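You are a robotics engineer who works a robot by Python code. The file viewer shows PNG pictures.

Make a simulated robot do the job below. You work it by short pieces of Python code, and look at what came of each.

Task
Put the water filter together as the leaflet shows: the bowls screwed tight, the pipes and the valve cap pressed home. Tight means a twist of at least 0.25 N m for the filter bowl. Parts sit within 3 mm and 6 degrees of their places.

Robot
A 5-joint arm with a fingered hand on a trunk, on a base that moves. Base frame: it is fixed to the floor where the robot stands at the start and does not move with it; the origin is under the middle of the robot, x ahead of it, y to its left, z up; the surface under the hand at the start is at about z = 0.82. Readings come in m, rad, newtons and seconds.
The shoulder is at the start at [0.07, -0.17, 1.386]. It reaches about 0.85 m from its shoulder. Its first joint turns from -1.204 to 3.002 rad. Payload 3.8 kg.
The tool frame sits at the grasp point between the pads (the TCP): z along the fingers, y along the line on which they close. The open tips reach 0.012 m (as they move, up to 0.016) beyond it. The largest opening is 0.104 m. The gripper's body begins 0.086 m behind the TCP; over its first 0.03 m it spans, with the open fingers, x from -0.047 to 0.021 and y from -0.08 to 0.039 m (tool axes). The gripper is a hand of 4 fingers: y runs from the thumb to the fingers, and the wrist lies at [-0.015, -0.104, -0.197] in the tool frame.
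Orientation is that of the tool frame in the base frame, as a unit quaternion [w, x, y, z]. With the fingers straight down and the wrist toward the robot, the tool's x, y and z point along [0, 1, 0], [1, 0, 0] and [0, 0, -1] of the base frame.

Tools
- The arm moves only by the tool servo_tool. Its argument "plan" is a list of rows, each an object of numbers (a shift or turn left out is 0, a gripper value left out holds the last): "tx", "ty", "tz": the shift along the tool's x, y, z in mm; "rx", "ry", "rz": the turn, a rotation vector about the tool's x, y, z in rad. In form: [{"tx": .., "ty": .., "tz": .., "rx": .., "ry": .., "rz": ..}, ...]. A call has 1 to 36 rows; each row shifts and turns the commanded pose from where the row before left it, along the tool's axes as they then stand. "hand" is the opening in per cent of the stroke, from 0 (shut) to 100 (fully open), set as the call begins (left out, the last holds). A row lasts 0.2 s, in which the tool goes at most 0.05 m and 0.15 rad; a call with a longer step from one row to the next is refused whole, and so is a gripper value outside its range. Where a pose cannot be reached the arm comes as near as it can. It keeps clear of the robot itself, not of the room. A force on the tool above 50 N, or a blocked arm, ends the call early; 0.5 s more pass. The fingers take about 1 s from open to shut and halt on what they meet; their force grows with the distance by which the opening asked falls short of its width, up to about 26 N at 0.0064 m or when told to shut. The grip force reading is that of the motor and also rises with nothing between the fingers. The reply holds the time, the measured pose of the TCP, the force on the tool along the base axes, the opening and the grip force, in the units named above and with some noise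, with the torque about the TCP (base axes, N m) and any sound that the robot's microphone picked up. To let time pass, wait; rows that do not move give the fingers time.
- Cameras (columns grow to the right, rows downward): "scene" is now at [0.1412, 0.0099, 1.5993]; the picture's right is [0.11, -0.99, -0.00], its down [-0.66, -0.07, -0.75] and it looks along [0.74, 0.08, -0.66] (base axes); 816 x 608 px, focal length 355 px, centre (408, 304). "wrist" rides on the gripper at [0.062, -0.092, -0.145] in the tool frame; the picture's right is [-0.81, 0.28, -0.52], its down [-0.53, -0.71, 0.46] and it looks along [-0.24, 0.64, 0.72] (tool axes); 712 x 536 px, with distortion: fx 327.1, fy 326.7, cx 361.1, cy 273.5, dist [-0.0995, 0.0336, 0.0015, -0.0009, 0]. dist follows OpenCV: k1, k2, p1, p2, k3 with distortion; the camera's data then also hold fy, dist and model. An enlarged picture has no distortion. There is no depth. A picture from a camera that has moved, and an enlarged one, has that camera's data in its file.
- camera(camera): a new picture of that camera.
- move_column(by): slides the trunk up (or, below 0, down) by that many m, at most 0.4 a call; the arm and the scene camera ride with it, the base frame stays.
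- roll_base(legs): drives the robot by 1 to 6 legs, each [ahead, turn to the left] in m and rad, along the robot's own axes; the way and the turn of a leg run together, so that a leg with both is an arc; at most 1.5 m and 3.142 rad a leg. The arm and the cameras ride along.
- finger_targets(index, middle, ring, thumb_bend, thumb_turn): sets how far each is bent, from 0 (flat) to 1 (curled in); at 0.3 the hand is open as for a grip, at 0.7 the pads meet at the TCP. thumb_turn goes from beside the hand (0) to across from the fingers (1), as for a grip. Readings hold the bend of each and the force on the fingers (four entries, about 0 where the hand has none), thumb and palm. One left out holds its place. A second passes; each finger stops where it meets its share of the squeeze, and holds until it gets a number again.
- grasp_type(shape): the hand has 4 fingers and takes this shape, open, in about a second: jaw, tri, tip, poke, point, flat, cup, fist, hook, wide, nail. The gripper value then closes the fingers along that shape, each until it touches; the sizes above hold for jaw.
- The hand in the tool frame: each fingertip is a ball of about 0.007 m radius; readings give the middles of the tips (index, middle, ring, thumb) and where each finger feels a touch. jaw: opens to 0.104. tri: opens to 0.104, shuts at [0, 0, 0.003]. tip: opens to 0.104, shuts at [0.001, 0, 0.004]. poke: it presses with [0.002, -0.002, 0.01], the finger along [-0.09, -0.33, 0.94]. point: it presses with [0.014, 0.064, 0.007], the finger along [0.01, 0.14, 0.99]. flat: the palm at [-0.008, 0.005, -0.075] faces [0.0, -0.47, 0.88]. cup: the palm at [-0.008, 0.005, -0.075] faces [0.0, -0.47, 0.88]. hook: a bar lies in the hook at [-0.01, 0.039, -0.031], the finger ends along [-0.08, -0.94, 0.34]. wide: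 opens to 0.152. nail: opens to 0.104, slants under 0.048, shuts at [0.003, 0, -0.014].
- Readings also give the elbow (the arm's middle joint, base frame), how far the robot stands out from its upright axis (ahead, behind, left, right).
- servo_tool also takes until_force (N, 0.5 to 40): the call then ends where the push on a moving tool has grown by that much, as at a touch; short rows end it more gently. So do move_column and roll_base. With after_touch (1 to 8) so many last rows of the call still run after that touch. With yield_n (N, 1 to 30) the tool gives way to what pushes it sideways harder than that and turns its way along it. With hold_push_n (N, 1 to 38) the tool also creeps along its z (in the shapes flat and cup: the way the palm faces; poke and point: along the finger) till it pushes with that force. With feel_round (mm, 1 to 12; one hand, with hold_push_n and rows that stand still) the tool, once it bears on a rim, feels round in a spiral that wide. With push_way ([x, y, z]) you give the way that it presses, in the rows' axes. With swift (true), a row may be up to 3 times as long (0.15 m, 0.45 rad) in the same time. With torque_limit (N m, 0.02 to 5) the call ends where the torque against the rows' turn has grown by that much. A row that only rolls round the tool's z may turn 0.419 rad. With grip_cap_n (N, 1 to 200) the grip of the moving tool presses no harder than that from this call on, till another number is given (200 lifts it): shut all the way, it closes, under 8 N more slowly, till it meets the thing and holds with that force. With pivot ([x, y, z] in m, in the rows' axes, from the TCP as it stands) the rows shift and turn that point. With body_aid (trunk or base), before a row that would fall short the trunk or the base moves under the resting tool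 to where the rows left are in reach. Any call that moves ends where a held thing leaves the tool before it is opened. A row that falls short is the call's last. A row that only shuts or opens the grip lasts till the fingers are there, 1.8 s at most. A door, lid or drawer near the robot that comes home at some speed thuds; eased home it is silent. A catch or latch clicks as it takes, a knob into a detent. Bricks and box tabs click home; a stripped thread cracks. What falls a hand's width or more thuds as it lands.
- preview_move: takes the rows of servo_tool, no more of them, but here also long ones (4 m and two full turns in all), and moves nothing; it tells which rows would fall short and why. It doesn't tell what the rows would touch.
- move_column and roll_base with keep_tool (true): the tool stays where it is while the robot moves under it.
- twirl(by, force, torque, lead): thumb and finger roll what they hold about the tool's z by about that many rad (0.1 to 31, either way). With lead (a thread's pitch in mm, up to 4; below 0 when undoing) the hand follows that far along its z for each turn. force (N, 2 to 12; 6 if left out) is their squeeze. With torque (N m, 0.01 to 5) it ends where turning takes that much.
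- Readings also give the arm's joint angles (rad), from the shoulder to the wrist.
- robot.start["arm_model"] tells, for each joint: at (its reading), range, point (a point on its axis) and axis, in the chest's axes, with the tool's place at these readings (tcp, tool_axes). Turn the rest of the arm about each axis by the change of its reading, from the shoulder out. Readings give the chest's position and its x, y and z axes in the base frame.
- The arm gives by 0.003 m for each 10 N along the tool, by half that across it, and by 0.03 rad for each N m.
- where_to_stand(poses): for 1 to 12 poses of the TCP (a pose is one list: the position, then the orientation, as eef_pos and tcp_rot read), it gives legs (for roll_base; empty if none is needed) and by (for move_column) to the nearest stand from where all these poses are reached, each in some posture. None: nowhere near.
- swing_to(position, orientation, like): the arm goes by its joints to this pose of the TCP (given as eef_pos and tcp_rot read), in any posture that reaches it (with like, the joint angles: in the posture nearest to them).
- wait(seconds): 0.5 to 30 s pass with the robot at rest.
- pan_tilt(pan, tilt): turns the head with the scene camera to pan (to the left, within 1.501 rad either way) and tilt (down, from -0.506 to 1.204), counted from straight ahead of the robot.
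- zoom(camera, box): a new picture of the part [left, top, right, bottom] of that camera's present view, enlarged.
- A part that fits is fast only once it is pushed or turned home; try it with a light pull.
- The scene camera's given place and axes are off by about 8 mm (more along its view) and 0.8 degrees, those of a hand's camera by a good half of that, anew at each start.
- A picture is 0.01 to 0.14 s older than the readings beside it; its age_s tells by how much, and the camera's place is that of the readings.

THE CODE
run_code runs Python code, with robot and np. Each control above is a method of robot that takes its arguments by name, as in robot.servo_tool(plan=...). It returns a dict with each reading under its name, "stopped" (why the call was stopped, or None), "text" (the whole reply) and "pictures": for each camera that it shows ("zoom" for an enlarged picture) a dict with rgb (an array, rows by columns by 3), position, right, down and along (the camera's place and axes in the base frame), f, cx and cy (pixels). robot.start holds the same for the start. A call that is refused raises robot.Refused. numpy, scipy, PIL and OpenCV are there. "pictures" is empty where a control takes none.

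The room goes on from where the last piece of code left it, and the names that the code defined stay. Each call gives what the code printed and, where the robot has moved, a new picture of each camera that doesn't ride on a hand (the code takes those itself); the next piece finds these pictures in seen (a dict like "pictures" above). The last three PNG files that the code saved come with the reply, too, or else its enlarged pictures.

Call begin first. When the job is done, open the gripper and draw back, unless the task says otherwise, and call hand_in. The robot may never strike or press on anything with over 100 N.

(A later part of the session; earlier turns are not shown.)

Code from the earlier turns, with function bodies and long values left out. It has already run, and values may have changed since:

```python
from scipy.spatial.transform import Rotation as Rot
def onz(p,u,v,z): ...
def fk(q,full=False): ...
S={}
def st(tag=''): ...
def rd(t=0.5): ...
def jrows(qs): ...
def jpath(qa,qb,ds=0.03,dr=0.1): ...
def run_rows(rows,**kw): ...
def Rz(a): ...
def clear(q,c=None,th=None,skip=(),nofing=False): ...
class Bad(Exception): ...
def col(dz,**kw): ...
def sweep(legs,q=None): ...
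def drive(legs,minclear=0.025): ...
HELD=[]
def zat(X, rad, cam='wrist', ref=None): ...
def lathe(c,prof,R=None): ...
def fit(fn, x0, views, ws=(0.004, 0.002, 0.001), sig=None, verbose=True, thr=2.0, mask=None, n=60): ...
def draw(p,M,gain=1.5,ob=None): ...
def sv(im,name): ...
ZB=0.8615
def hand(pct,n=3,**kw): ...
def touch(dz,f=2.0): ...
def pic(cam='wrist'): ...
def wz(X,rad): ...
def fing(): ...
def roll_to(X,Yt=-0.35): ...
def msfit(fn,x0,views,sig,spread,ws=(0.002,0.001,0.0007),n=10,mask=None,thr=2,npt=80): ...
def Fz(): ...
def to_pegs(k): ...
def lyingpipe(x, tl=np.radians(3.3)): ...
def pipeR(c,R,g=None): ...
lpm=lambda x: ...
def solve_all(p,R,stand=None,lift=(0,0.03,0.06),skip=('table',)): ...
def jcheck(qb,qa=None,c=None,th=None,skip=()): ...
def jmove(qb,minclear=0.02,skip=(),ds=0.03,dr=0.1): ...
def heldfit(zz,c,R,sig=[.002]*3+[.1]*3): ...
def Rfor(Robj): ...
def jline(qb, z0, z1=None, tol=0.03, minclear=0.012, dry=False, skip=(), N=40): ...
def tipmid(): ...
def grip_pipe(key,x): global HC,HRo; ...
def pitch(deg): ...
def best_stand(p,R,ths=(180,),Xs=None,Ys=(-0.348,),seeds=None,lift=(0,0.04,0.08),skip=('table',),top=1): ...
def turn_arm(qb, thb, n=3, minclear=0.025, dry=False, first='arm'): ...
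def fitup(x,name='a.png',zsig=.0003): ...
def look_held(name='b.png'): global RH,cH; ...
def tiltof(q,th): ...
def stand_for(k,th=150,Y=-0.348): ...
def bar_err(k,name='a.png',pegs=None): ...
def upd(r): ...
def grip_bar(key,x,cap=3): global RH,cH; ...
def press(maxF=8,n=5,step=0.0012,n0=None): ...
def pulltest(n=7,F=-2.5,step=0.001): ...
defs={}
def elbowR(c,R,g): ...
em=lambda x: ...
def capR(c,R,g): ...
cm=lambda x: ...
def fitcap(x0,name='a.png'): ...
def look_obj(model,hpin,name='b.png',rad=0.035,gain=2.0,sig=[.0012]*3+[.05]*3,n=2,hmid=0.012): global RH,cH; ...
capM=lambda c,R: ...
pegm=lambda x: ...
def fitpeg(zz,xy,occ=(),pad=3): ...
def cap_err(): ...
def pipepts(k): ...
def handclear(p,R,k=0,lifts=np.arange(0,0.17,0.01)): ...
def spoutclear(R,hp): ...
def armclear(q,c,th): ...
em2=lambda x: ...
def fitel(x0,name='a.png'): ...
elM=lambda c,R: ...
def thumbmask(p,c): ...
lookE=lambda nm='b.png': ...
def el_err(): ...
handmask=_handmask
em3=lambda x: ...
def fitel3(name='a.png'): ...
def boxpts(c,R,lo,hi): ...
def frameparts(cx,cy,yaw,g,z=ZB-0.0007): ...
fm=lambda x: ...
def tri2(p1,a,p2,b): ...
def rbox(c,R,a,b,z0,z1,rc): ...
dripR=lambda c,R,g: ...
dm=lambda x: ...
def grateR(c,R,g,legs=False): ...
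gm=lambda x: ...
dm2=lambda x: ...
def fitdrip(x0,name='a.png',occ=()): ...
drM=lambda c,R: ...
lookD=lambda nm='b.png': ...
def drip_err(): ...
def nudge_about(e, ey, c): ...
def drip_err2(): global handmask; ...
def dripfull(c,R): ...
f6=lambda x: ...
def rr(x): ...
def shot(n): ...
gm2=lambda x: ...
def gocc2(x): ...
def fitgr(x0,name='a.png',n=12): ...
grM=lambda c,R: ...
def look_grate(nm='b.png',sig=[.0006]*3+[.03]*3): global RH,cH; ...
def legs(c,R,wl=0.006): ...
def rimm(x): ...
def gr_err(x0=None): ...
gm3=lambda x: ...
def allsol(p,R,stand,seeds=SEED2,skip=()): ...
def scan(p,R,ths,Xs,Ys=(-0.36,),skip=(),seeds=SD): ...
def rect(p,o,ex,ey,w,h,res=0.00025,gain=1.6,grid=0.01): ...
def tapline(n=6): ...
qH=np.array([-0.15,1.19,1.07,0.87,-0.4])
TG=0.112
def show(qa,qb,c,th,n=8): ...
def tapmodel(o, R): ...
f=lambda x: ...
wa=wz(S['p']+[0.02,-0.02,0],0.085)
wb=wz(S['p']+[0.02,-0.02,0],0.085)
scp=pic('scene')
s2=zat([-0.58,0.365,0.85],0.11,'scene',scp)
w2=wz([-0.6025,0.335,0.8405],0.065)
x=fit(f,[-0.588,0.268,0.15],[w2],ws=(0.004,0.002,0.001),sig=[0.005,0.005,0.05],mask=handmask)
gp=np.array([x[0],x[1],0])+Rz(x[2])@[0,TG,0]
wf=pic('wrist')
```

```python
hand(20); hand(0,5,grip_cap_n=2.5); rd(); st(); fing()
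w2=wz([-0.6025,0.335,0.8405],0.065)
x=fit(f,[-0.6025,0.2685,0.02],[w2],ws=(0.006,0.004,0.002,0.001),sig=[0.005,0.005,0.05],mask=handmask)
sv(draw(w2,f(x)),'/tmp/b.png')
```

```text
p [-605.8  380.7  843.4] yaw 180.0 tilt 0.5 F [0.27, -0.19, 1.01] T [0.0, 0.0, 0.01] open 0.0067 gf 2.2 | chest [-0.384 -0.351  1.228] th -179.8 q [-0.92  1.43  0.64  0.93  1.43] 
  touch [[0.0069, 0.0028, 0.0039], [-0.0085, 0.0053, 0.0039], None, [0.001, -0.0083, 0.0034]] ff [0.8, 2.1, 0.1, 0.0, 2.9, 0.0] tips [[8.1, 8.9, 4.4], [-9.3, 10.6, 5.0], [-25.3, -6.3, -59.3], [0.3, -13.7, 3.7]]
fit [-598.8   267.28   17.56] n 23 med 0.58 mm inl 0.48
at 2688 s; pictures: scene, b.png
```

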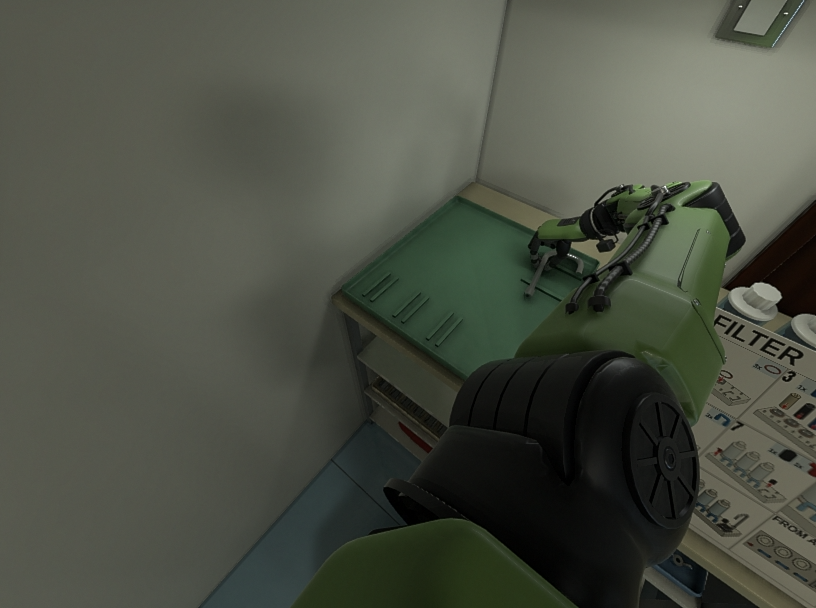

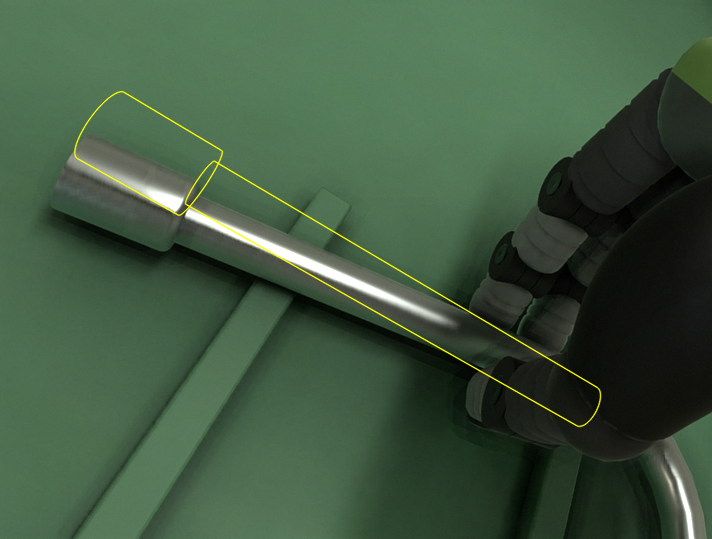

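```python
hand(0,3,grip_cap_n=3.5); fing()
col(0.005); col(0.005); rd(1); st(); fing()
wa=wz(S['p']+[0.025,-0.02,0],0.085)
rd(4); fing(); rd(4); st(); fing()
wb=wz(S['p']+[0.025,-0.02,0],0.085)
sv(np.clip(np.hstack([wa['rgb'],wb['rgb']])*1.6,0,255).astype(np.uint8),'/tmp/a.png')
scp=pic('scene'); s2=zat([-0.58,0.365,0.85],0.11,'scene',scp); sv(np.clip(s2['rgb']*1.6,0,255).astype(np.uint8),'/tmp/c.png')
```

```text
touch [[0.008, 0.0029, 0.0042], [-0.009, 0.0051, 0.0041], None, [0.0005, -0.0072, 0.0034]] ff [1.3, 2.5, 0.1, 0.0, 3.8, 0.0] tips [[8.1, 8.9, 4.4], [-8.2, 9.5, 3.5], [-24.7, -6.3, -60.9], [0.3, -13.7, 3.7]]
 p [-603.6  380.3  853.5] yaw -179.9 tilt 0.5 F [-0.11, -0.24, -0.36] T [-0.01, -0.01, 0.0] open 0.0077 gf 3.9 | chest [-0.384 -0.351  1.239] th -179.8 q [-0.92  1.43  0.64  0.94  1.44] 
  touch [[0.0079, 0.0023, 0.0035], [-0.0088, 0.0035, 0.0037], None, [0.0011, -0.009, 0.0032]] ff [1.2, 1.9, 0.0, 0.0, 3.1, 0.0] tips [[8.1, 8.9, 4.4], [-8.2, 9.5, 3.5], [-24.7, -6.3, -60.9], [0.4, -15.9, 2.4]]
  touch [[0.0085, 0.0031, 0.0027], [-0.0095, 0.0036, 0.0041], None, [0.0019, -0.0079, 0.003]] ff [1.2, 2.1, 0.0, 0.1, 3.3, 0.0] tips [[8.1, 8.9, 4.4], [-8.2, 9.5, 3.5], [-24.7, -6.3, -60.9], [0.4, -15.9, 2.4]]
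 p [-603.6  380.3  853.5] yaw -179.9 tilt 0.5 F [0.05, -0.03, -0.6] T [0.01, 0.02, 0.01] open 0.0079 gf 3.8 | chest [-0.384 -0.351  1.239] th -179.8 q [-0.92  1.43  0.64  0.94  1.44] 
  touch [[0.0083, 0.0025, 0.0032], [-0.0092, 0.0042, 0.003], None, [0.0005, -0.0078, 0.0025]] ff [1.2, 2.3, 0.0, 0.1, 3.4, 0.1] tips [[8.1, 8.9, 4.4], [-8.2, 9.5, 3.5], [-24.7, -6.3, -60.9], [0.4, -15.9, 2.4]]
at 2699 s; pictures: scene, a.png, c.png
```

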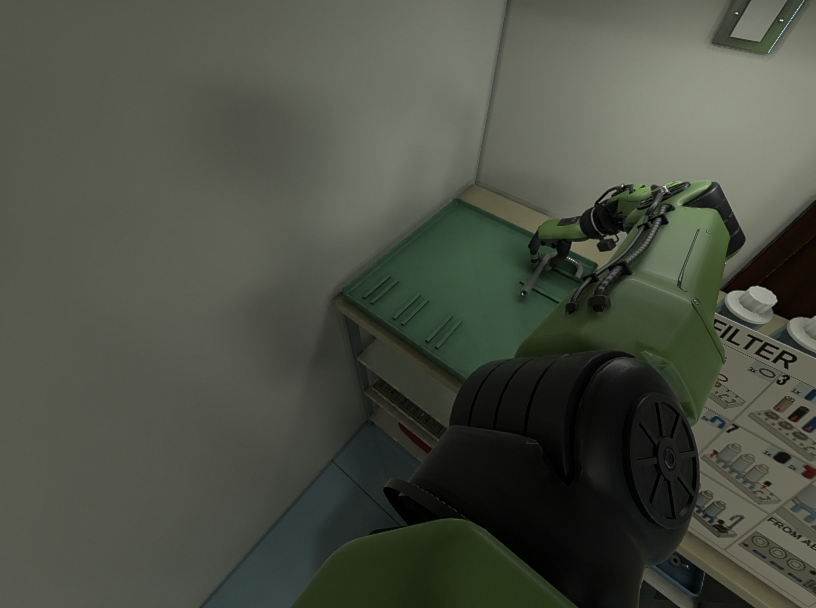

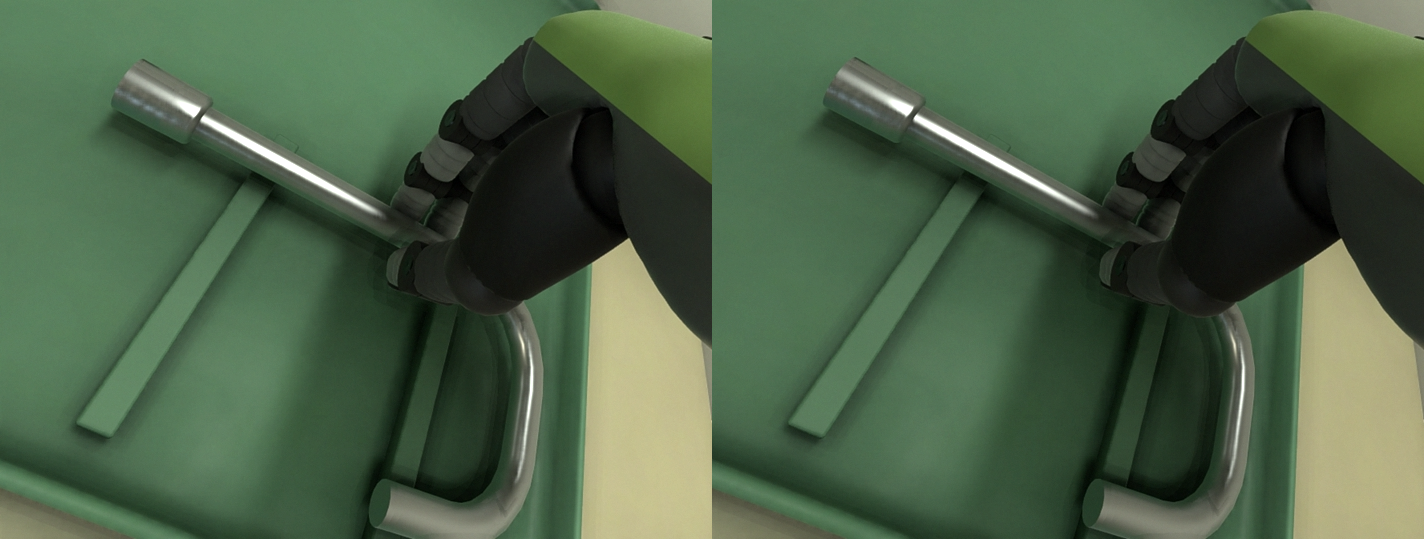

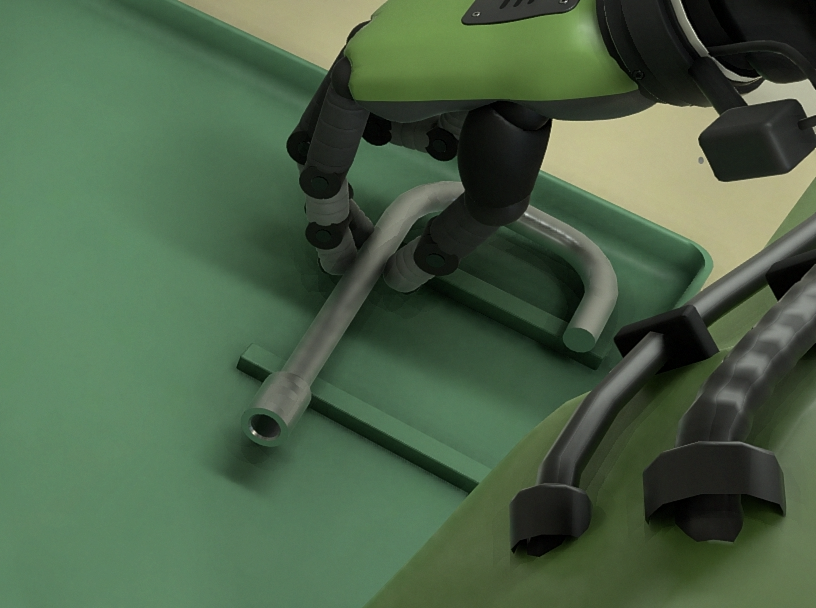

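```python
col(0.01); col(0.015); rd(1); st(); fing()
Rsx=np.array([[0,0,1],[0,1,0],[-1,0,0.]]) # lathe axis -> s
def tapfull(o,R):
    o=np.array(o)
    return [(lathe(o,[(0.009,0),(0.009,0.023)],R),0),(lathe(o,[(0.006,0.024),(0.006,0.138)],R),0),
            (lathe(o+R@[0,0,0.1745],[(0.006,0.033),(0.006,0.06)],R@Rsx),0),(lathe(o+R@[0.08,0,0],[(0.006,0.1235),(0.006,0.153)],R),0)]
# tap frame: x = s, z = t
RH0=np.array([[0,-1,0],[0,0,1],[-1,0,0.]]).T; print(np.linalg.det(RH0))
def tapH(x):  # x: grip point in tool (3), rotation (3) in tool axes
    R=Rot.from_rotvec(x[3:6]).as_matrix()@RH0; return np.array(x[:3])-R@[0,0,TG],R
def tapW(x):
    o,R=tapH(x); return S['p']+S['R']@o,S['R']@R
wa=wz(S['p']+[0.025,-0.02,0],0.09); ws_=wz(S['p']+[0.012,-0.085,0],0.04)
sv(draw(wa,tapfull(*tapW([0,-0.002,0.003,0,0,-0.1]))),'/tmp/a.png')
xh=msfit(lambda x:tapfull(*tapW(x)),[0,-0.002,0.003,0,0,-0.1],[wa,ws_],[0.003,0.002,0.0007,0.2,0.1,0.1],np.array([0.001,0.001,0,0.08,0.05,0.05]),ws=(0.004,0.002,0.001),mask=handmask)
print(np.degrees(xh[3:]))
sv(np.hstack([draw(wa,tapfull(*tapW(xh))),draw(ws_,tapfull(*tapW(xh)))]),'/tmp/b.png')
scp=pic('scene'); s2=zat(S['p']+[0.02,-0.02,0],0.11,'scene',scp); sv(draw(s2,tapfull(*tapW(xh))),'/tmp/c.png')
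```

```text
p [-603.8  381.5  877.8] yaw -179.9 tilt 0.6 F [-0.31, -0.23, -0.73] T [0.02, -0.04, 0.0] open 0.008 gf 3.3 | chest [-0.384 -0.351  1.265] th -179.8 q [-0.92  1.43  0.64  0.93  1.44] 
  touch [[0.0075, 0.0027, 0.0036], [-0.0091, 0.0047, 0.0043], None, [0.0003, -0.0083, 0.0027]] ff [1.1, 2.2, 0.1, 0.0, 3.4, 0.0] tips [[8.1, 8.9, 4.4], [-8.2, 9.5, 3.5], [-24.7, -6.3, -60.9], [0.4, -15.9, 2.4]]
1.0
msfit [  1.25  -1.75   2.95   8.03 -39.7  -87.84] score 35.2
[ 0.4603 -2.2744 -5.033 ]
at 2702 s; pictures: scene, a.png, b.png, c.png
```

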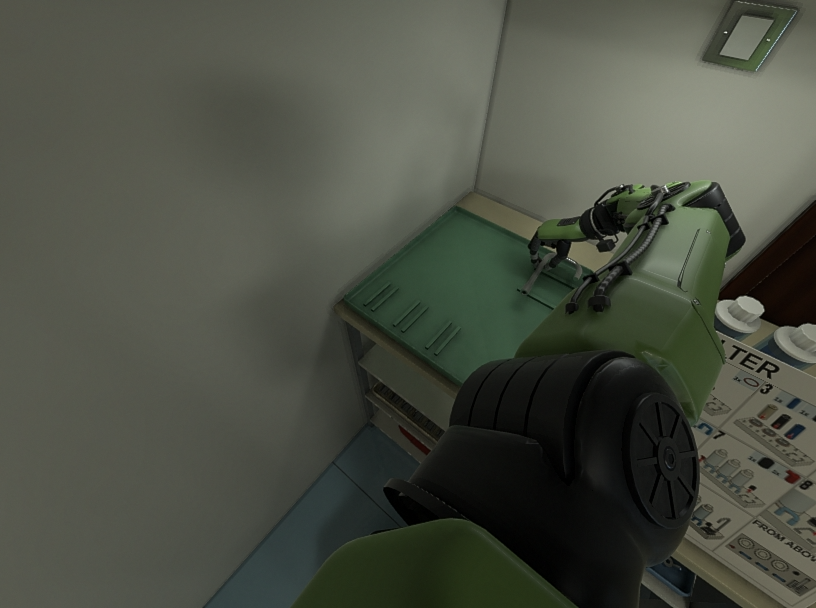

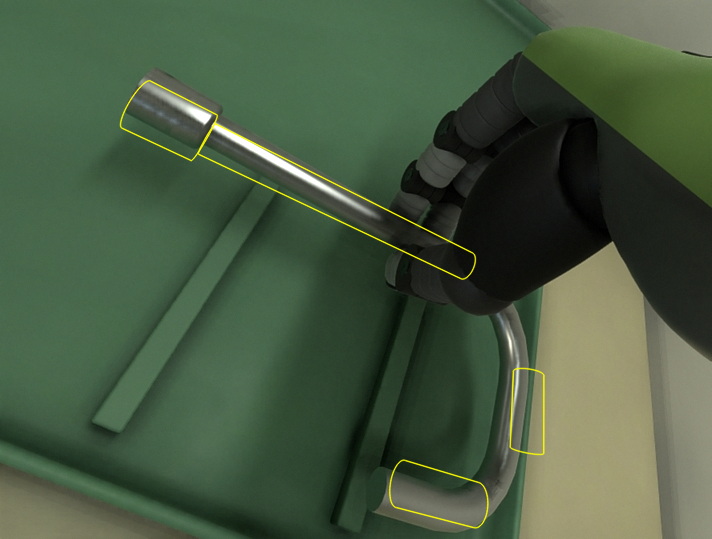

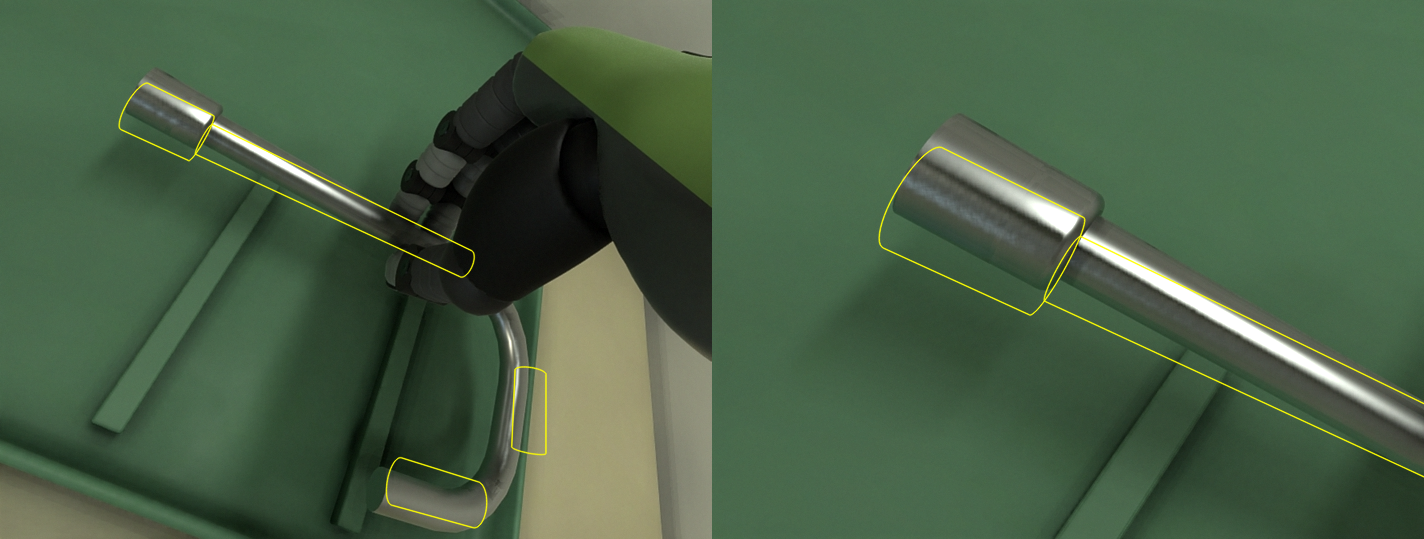

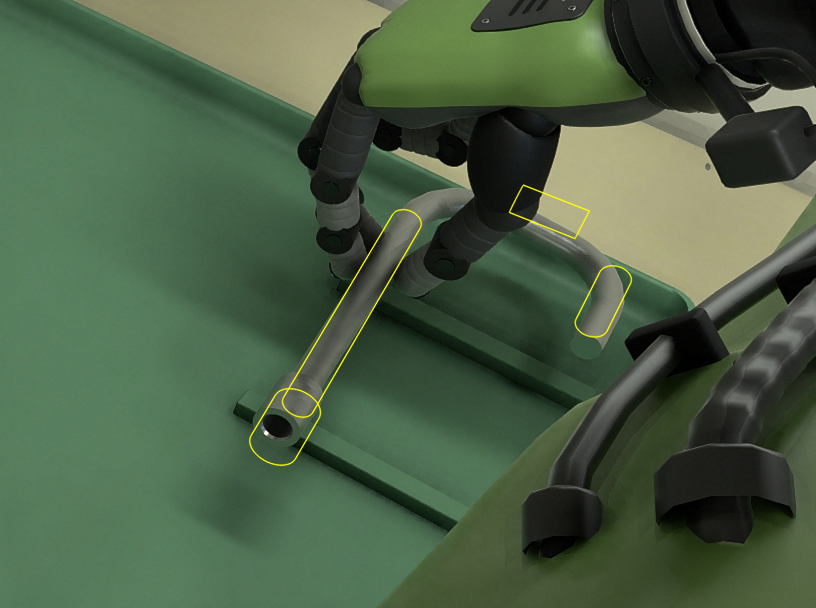

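```python
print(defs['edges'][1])
xh=msfit(lambda x:[m+((1,-1,0),) for m in tapfull(*tapW(x))],[0,-0.002,0.003,-0.08,0.09,-0.1],[wa,ws_],[0.003,0.002,0.0007,0.2,0.1,0.1],np.array([0.001,0.001,0,0.06,0.04,0.04]),ws=(0.004,0.002,0.001),mask=handmask,thr=1,n=14)
print(np.degrees(xh[3:]))
sv(np.hstack([draw(wa,tapfull(*tapW(xh))),draw(ws_,tapfull(*tapW(xh)))]),'/tmp/b.png')
sv(draw(s2,tapfull(*tapW(xh))),'/tmp/c.png')
```

```text
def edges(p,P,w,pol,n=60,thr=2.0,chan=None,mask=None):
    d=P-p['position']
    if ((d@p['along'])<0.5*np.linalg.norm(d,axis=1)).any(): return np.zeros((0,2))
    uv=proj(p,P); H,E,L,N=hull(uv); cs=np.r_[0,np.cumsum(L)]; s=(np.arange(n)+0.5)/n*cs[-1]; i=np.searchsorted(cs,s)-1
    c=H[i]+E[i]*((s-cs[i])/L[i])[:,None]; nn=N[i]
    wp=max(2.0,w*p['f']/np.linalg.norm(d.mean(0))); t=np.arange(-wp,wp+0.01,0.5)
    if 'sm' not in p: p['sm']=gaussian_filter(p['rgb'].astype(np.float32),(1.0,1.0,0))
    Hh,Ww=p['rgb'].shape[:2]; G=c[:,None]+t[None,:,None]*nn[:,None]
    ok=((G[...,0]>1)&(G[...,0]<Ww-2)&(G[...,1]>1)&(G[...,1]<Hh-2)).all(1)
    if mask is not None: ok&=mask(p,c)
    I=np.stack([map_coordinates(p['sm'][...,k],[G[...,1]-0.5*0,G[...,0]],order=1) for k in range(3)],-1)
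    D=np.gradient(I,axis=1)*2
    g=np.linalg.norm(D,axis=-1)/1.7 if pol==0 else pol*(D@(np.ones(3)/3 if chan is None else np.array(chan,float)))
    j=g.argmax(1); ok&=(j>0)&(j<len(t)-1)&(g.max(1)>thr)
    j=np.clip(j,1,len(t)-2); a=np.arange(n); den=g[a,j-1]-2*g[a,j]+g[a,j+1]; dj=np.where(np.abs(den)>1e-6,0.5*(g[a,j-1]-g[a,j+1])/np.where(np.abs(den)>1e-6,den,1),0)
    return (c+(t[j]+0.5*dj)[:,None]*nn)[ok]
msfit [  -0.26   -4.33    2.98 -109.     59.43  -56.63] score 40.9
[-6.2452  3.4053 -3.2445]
at 2702 s; pictures: b.png, c.png
```

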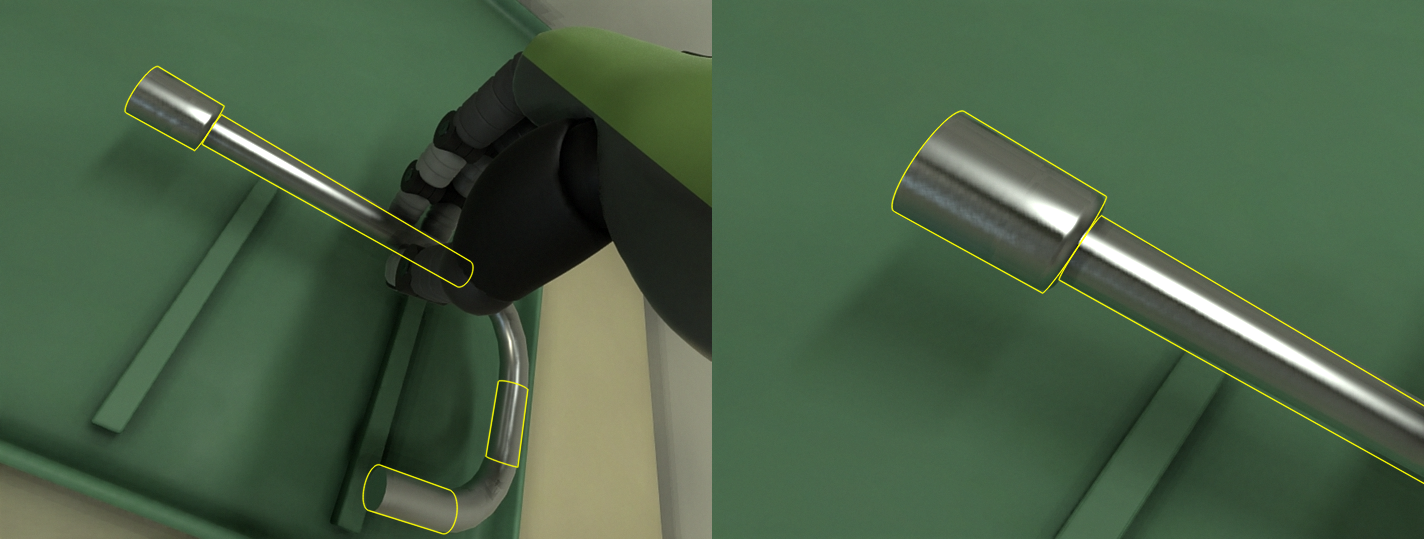

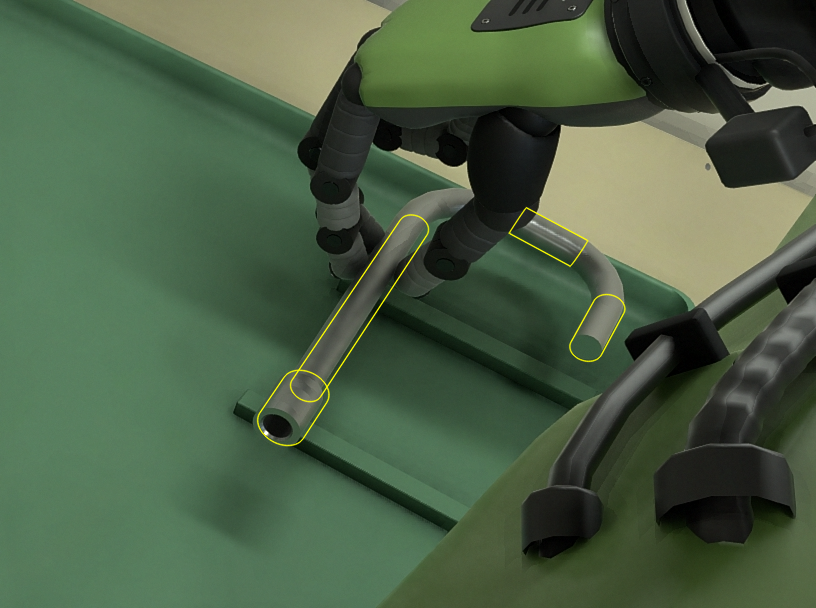

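```python
def setheld(x):
    o,R=tapH(x); HELD[:]=[(tuple(o+R@[s,0,t]),0.008) for s,t in tapline()]+[(tuple(o+R@[0,0,0.008]),0.012)]
setheld(xh)
qa=S['q'].copy(); qm=qa+(qH-qa)*0.5
print(jline(qm,0.90,0.935,dry=True))
col(0.90-S['p'][2]); fing()
```

```text
((0.0383, 'leaf', 34), np.float64(-0.176), 1, array([[-0.604,  0.38 ,  0.9  ],
       [-0.63 ,  0.369,  0.907],
       [-0.658,  0.358,  0.914],
       [-0.689,  0.346,  0.921],
       [-0.722,  0.334,  0.928],
       [-0.755,  0.321,  0.935]]))
  touch [[0.008, 0.0029, 0.0029], [-0.0092, 0.0041, 0.0038], None, [0.0, -0.0077, 0.0035]] ff [1.2, 2.1, 0.0, 0.0, 3.4, 0.0] tips [[8.1, 8.9, 4.4], [-8.2, 9.5, 3.5], [-24.7, -6.3, -60.9], [0.4, -15.9, 2.4]]
at 2703 s; pictures: scene
```

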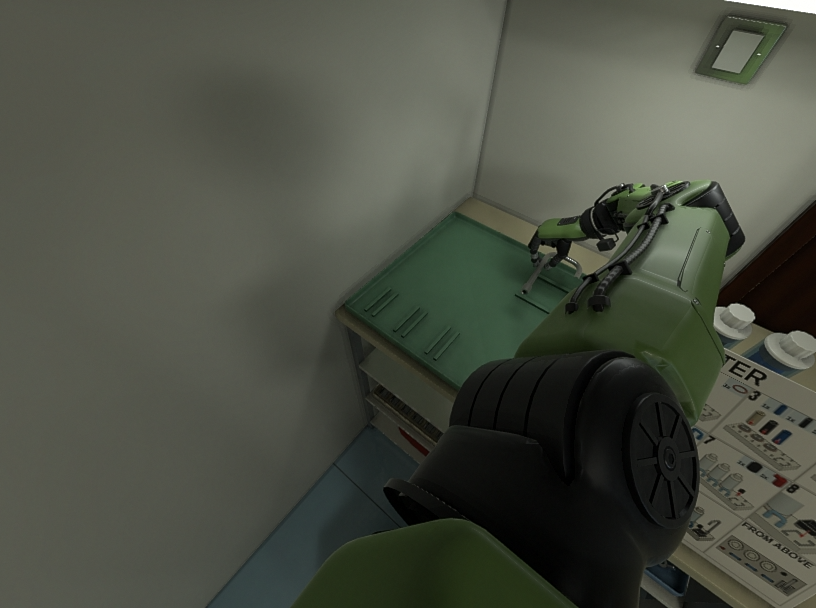

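```python
def slowj(qb,ds=0.012,dr=0.04,minclear=0.015):
    w=jcheck(np.array(qb,float))
    if w[0]<minclear: raise Bad('clearance %s'%(w,))
    r=run_rows(jrows(jpath(S['q'],np.array(qb,float),ds,dr)))
    if r['stopped'] or np.abs(S['q']-qb).max()>0.08: st(); raise Bad('stopped/short')
    return w
col(0.01)
print(slowj(qm)); rd(); st(); fing()
def lookH(x0,n=8,spread=0.03):
    wa=wz(S['p']+S['R']@[0.02,-0.025,0],0.09); ws_=wz(S['p']+S['R']@[0.085,-0.012,0],0.04)
    x=msfit(lambda x:tapfull(*tapW(x)),x0,[wa,ws_],[0.003,0.002,0.0007,0.2,0.1,0.1],np.array([0.001,0.001,0,spread,spread,spread]),ws=(0.004,0.002,0.001),mask=handmask,thr=1,n=n)
    print('deg',np.degrees(x[3:]).round(1))
    sv(np.hstack([draw(wa,tapfull(*tapW(x))),draw(ws_,tapfull(*tapW(x)))]),'/tmp/b.png'); return x
xh2=lookH(xh)
```

```text
(0.0253, 'leaf', 34)
 p [-757.8  319.1  926.3] yaw -136.0 tilt 38.9 F [-0.28, 0.34, -0.98] T [0.01, 0.01, -0.01] open 0.0079 gf 3.6 | chest [-0.385 -0.352  1.297] th -179.8 q [-0.54  1.31  0.86  0.89  0.51] 
  touch [[0.0076, 0.0035, 0.0031], [-0.0092, 0.0038, 0.0045], None, [0.0, -0.008, 0.0025]] ff [1.5, 1.8, 0.0, 0.0, 3.6, 0.0] tips [[8.1, 8.9, 4.4], [-8.3, 8.9, 4.3], [-24.7, -6.3, -60.9], [-0.4, -14.0, 2.9]]
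msfit [  -0.31   -5.38    3.13 -166.01   77.59  -48.34] score 49.3
deg [-9.5  4.4 -2.8]
at 2709 s; pictures: scene, b.png
```

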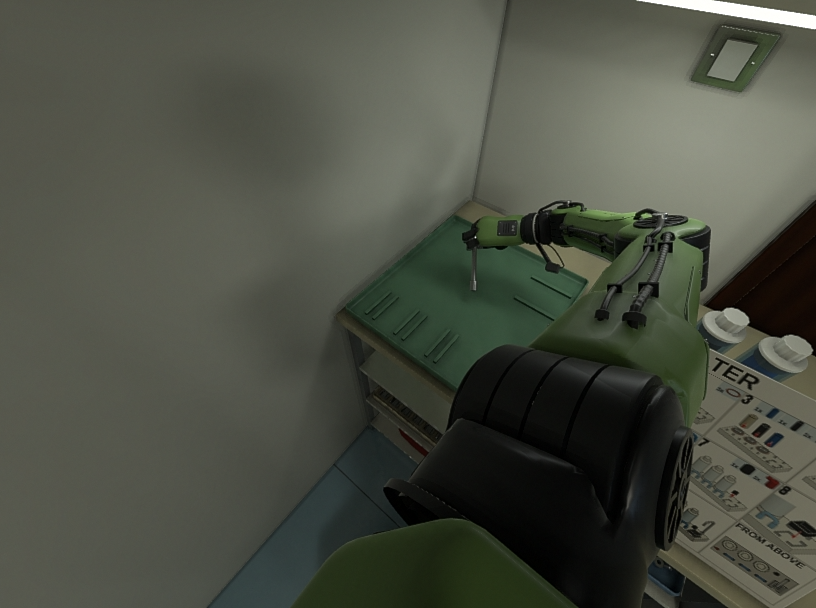

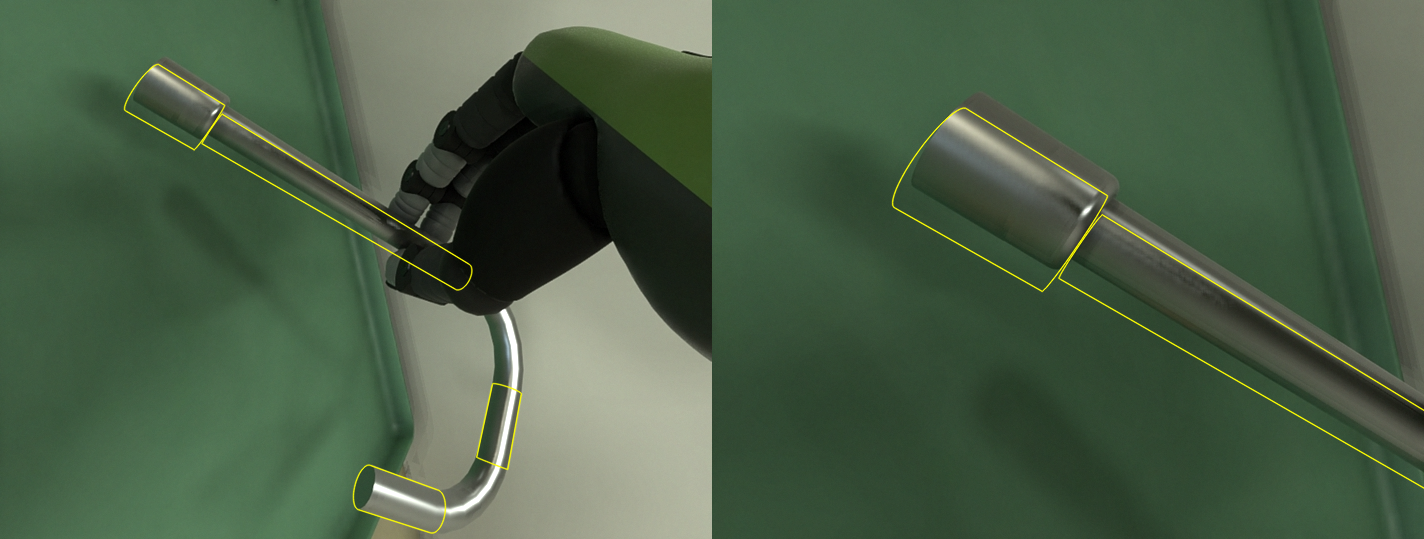

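```python
col(0.045); roll_to(-0.325); st()
print(jline(qH,S['p'][2],1.03,dry=True))
for t in (0.25,0.5,0.75,1.0):
    q=qm+(qH-qm)*t
    for z in (0.99,1.02,1.05):
        print(t,z,clear(q,[*S['c'][:2],z-fk(q)[0][2]]),end=' ')
    print()
```

```text
p [-697.   320.2  970.1] yaw -136.0 tilt 38.9 F [0.2, 1.0, 0.4] T [0.01, 0.0, 0.0] open 0.0079 gf 4.0 | chest [-0.327 -0.35   1.341] th -179.9 q [-0.54  1.31  0.86  0.9   0.51] 
((-0.0168, 'leaf', 34), np.float64(-0.145), 3, array([[-0.697,  0.321,  0.97 ],
       [-0.731,  0.307,  0.982],
       [-0.764,  0.293,  0.994],
       [-0.796,  0.277,  1.006],
       [-0.825,  0.261,  1.018],
       [-0.851,  0.243,  1.03 ]]))
0.25 0.99 (0.0493, 'leaf', 33) 0.25 1.02 (0.0755, 'leaf', 32) 0.25 1.05 (0.1005, 'leaf', 32) 
0.5 0.99 (0.0158, 'leaf', 33) 0.5 1.02 (0.0419, 'leaf', 33) 0.5 1.05 (0.0698, 'leaf', 33) 
0.75 0.99 (-0.022, 'leaf', 34) 0.75 1.02 (0.0065, 'leaf', 33) 0.75 1.05 (0.0321, 'leaf', 33) 
1.0 0.99 (-0.0481, 'leaf', 34) 1.0 1.02 (-0.0382, 'leaf', 34) 1.0 1.05 (-0.009, 'leaf', 34)
at 2712 s; pictures: scene
```

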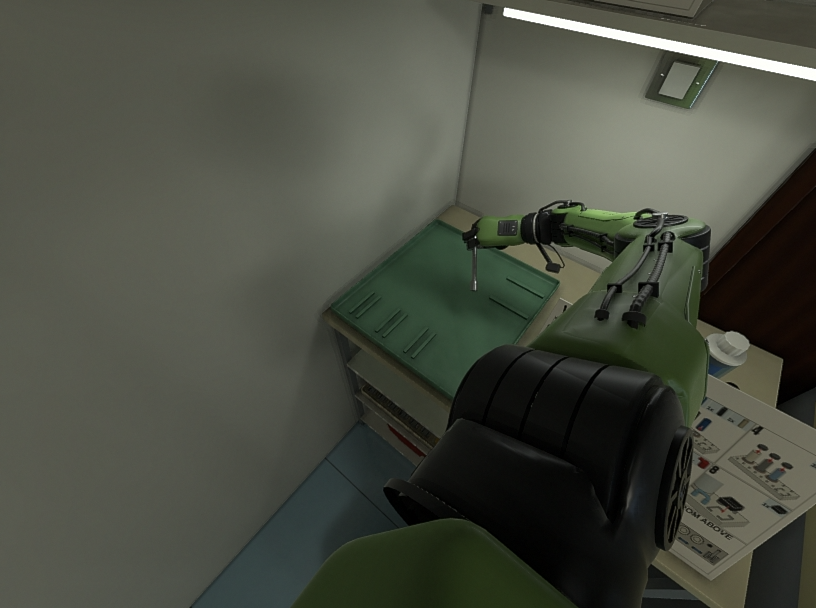

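```python
print(slowj(qm+(qH-qm)*0.5)); rd(); st(); fing()
t=S['r']['touch']
if t and t[0] and t[1] and t[3]:
    print(slowj(qH)); rd(); st(); fing()
wa=wz(S['p']+S['R']@[0.02,-0.025,0],0.09); ws_=wz(S['p']+S['R']@[0.085,-0.012,0],0.04)
sv(np.hstack([draw(wa,tapfull(*tapW(xh))),draw(ws_,tapfull(*tapW(xh)))]),'/tmp/b.png')
scp=pic('scene'); s2=zat(S['p']+[0.0,0.0,-0.02],0.12,'scene',scp); sv(draw(s2,tapfull(*tapW(xh))),'/tmp/c.png')
```

```text
(0.0431, 'leaf', 33)
 p [-779.2  283.6 1020.7] yaw -117.6 tilt 63.2 F [0.11, -0.37, -0.91] T [0.01, 0.03, 0.0] open 0.0079 gf 3.3 | chest [-0.326 -0.351  1.342] th -179.9 q [-0.34  1.24  0.96  0.88  0.06] 
  touch [[0.008, 0.0035, 0.0027], [-0.0078, 0.0037, 0.0034], None, [-0.0007, -0.0079, 0.0026]] ff [1.7, 1.8, 0.1, 0.1, 3.6, 0.0] tips [[8.1, 8.9, 4.4], [-8.3, 8.9, 4.3], [-24.7, -6.3, -60.9], [-0.4, -14.0, 2.9]]
(0.0385, 'leaf', 33)
 p [-850.2  241.7 1102.5] yaw -107.0 tilt 89.1 F [-0.23, -0.1, -1.04] T [0.01, 0.01, 0.0] open 0.008 gf 3.6 | chest [-0.326 -0.351  1.342] th -179.9 q [-0.16  1.2   1.07  0.87 -0.4 ] 
  touch [[0.0076, 0.0045, 0.0026], [-0.0083, 0.0037, 0.0032], None, [0.0005, -0.0082, 0.0036]] ff [1.9, 1.7, 0.1, 0.0, 3.7, 0.1] tips [[8.1, 8.9, 4.4], [-8.3, 8.9, 4.3], [-24.7, -6.3, -60.9], [-0.4, -14.0, 2.9]]
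at 2720 s; pictures: scene, b.png, c.png
```

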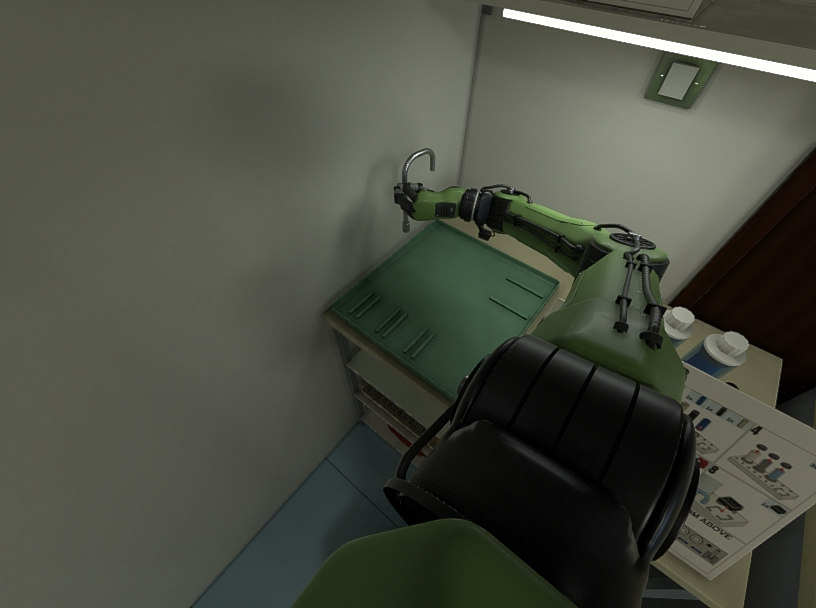

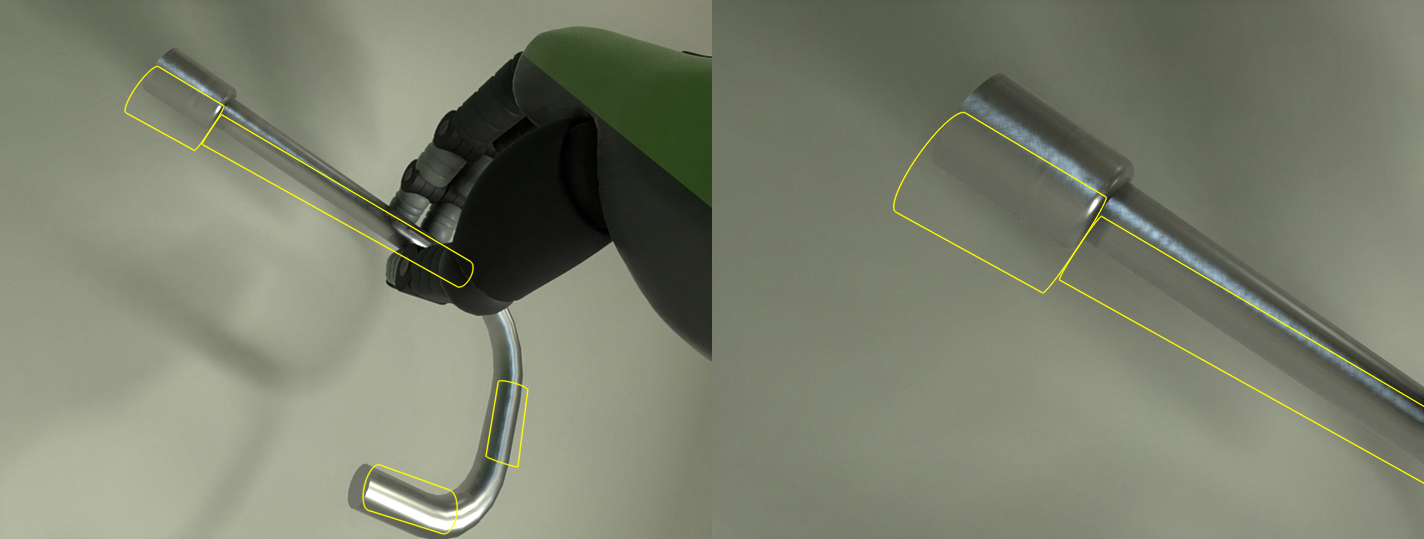

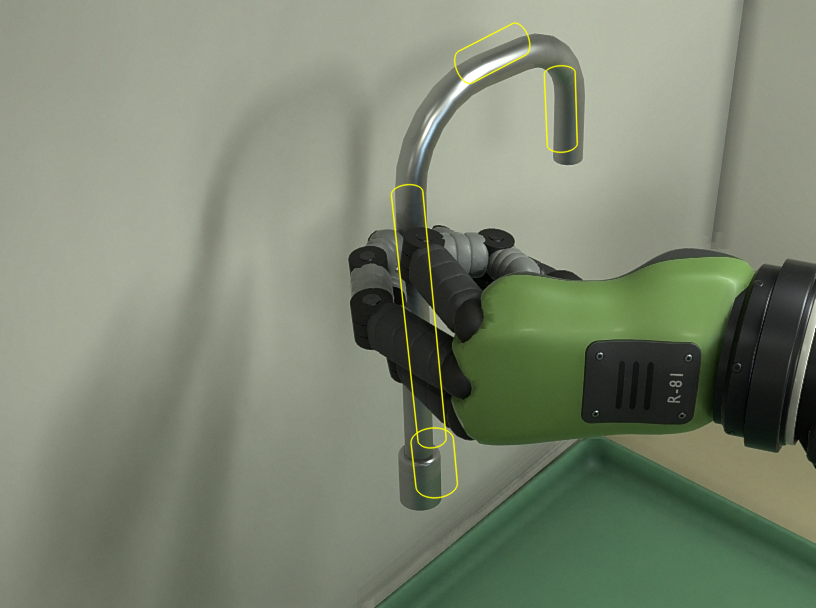

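```python
col(1.47-S['c'][2]); st()
print(sweep([[0,np.radians(-30)],[-0.06,0],[0,np.radians(-28)]]))
drive([[0,np.radians(-30)]]); st(); fing()
drive([[-0.06,0]]); st(); fing()
```

```text
p [-850.4  243.  1228. ] yaw -106.8 tilt 89.0 F [-0.2, -0.2, -1.0] T [0.01, 0.0, 0.0] open 0.0083 gf 3.9 | chest [-0.326 -0.35   1.467] th -179.9 q [-0.16  1.2   1.08  0.87 -0.39] 
((0.0721, 'shelf', 52), np.float64(0.3503059825300445), array([-0.2743, -0.3802,  1.4674]), np.float64(-237.904949963832))
 p [-489.5  423.6 1229.4] yaw -136.3 tilt 89.2 F [-0.2, -0.5, -1.0] T [0.03, -0.01, -0.01] open 0.0083 gf 3.4 | chest [-0.327 -0.35   1.468] th 150.6 q [-0.16  1.2   1.07  0.88 -0.39] 
  touch [[0.008, 0.0041, 0.0034], [-0.0088, 0.0046, 0.0041], None, [0.0, -0.0081, 0.0029]] ff [1.9, 1.7, 0.1, 0.1, 3.6, 0.0] tips [[8.1, 8.9, 4.4], [-8.3, 8.9, 4.3], [-24.7, -6.3, -60.9], [-0.4, -14.0, 2.9]]
 p [-438.1  395.4 1228.3] yaw -136.3 tilt 89.0 F [-1.2, 0.3, -0.5] T [0.04, -0.01, 0.0] open 0.0083 gf 4.2 | chest [-0.276 -0.379  1.467] th 150.6 q [-0.16  1.2   1.07  0.88 -0.39] 
  touch [[0.0083, 0.0039, 0.0032], [-0.0081, 0.0043, 0.0033], None, [0.0006, -0.0078, 0.0031]] ff [1.9, 1.6, 0.1, 0.1, 3.6, 0.0] tips [[8.1, 8.9, 4.4], [-8.3, 8.9, 4.3], [-24.7, -6.3, -60.9], [-0.4, -14.0, 2.9]]
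at 2725 s; pictures: scene
```

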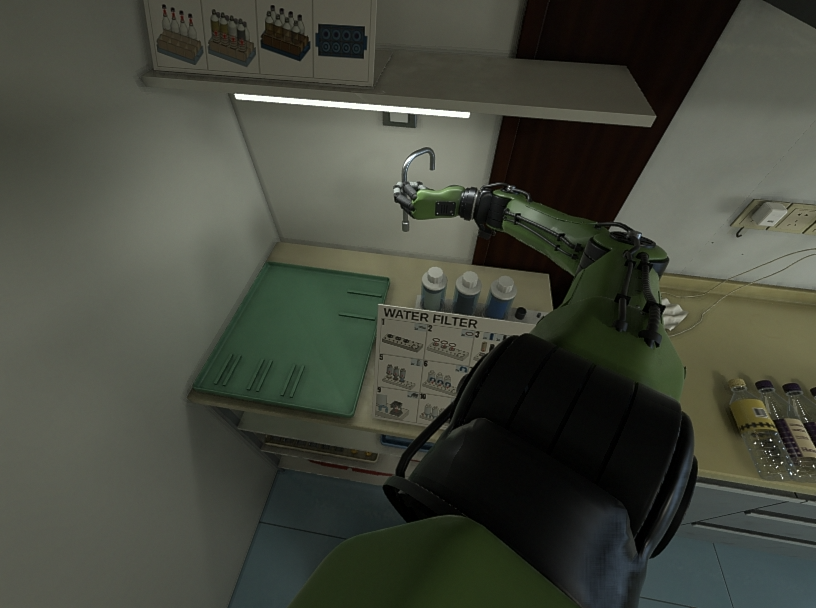

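```python
drive([[0,np.radians(123)-S['th']]]); st(); fing()
wf=pic('wrist'); sv(np.clip(wf['rgb']*1.6,0,255).astype(np.uint8),'/tmp/a.png')
scp=pic('scene'); s2=zat([0.0,0.28,0.92],0.22,'scene',scp); sv(np.clip(s2['rgb']*1.6,0,255).astype(np.uint8),'/tmp/c.png')
```

```text
p [ -67.   383.3 1228.5] yaw -163.5 tilt 89.1 F [-0.2, -0.3, -1.0] T [0.02, -0.03, -0.01] open 0.0083 gf 3.0 | chest [-0.276 -0.38   1.467] th 123.5 q [-0.16  1.2   1.08  0.87 -0.39] 
  touch [[0.0093, 0.004, 0.0027], [-0.0083, 0.0037, 0.004], None, [0.0, -0.0082, 0.0031]] ff [1.8, 1.6, 0.1, 0.0, 3.6, 0.1] tips [[8.1, 8.9, 4.4], [-8.3, 8.9, 4.3], [-24.7, -6.3, -60.9], [-0.4, -14.0, 2.9]]
at 2727 s; pictures: scene, a.png, c.png
```

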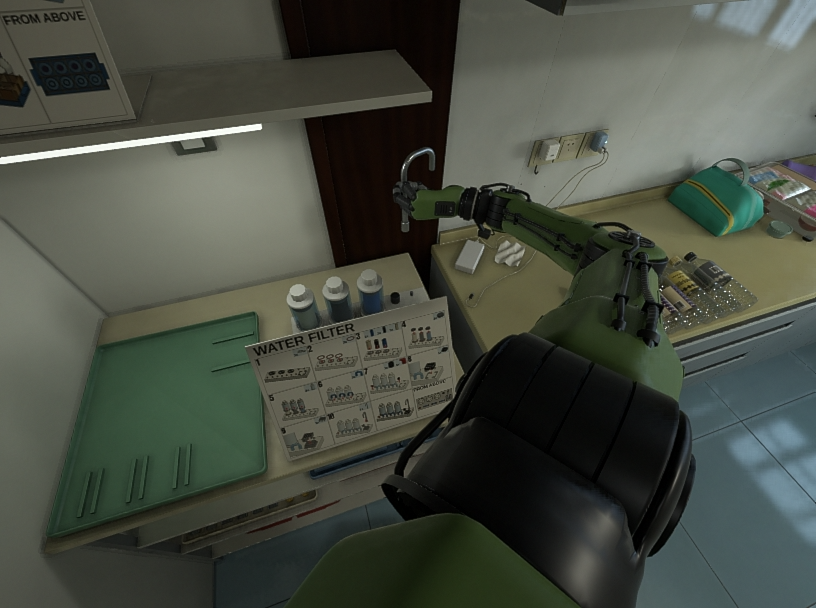

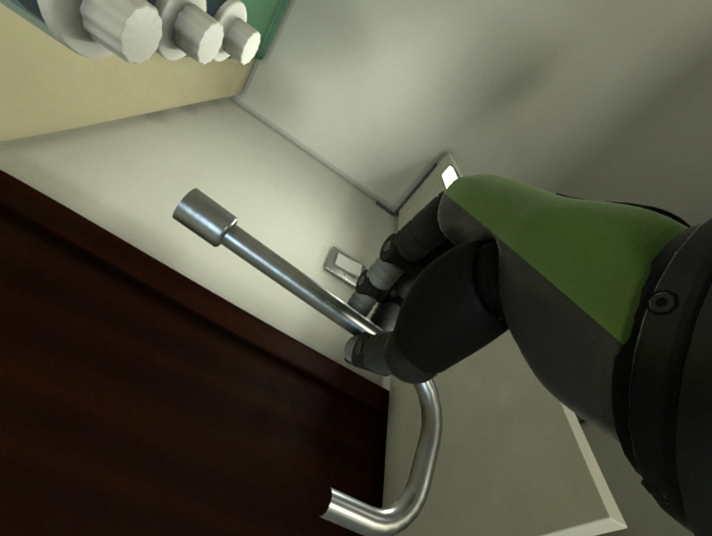

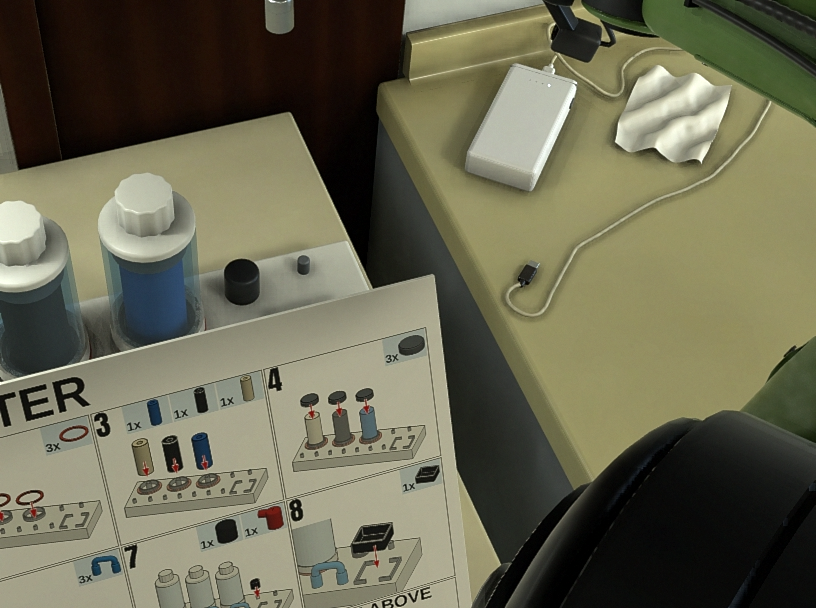

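```python
for uv in [(386,88),(490,280),(595,472)]: print('counter',onz(s2,*uv,0.90).round(4))
print('peg top',onz(s2,303,259,ZB+0.0147).round(4),'leaf corner',onz(s2,434,275,1.085).round(4),'base corner',onz(s2,346,242,ZB).round(4),'plug',onz(s2,528,272,0.905).round(3),onz(s2,507,297,0.902).round(3))
wa=wz(S['p']+S['R']@[0.02,-0.025,0],0.09); ws_=wz(S['p']+S['R']@[0.085,0.0,0],0.04)
xh=msfit(lambda x:tapfull(*tapW(x)),[0.001,-0.004,0.003,-0.1,0.05,0.01],[wa,ws_],[0.003,0.002,0.0007,0.2,0.1,0.1],np.array([0.001,0.001,0,0.04,0.03,0.03]),ws=(0.003,0.0015,0.001),mask=handmask,thr=1,n=12)
print('deg',np.degrees(xh[3:]).round(1))
sv(np.hstack([draw(wa,tapfull(*tapW(xh))),draw(ws_,tapfull(*tapW(xh)))]),'/tmp/b.png')
s3=zat(S['p']+[0.02,0.0,-0.02],0.11,'scene',scp); sv(draw(s3,tapfull(*tapW(xh))),'/tmp/c.png')
```

```text
counter [0.0754 0.5209 0.9   ]
counter [0.0748 0.2974 0.9   ]
counter [0.075  0.1199 0.9   ]
peg top [-0.0467  0.3795  0.8762] leaf corner [-0.0382  0.1777  1.085 ] base corner [-0.0034  0.3978  0.8615] plug [0.103 0.292 0.905] [0.079 0.277 0.902]
msfit [  0.99  -3.69   2.87 -98.79  38.53  57.77] score 93.0
deg [-5.7  2.2  3.3]
at 2727 s; pictures: b.png, c.png
```

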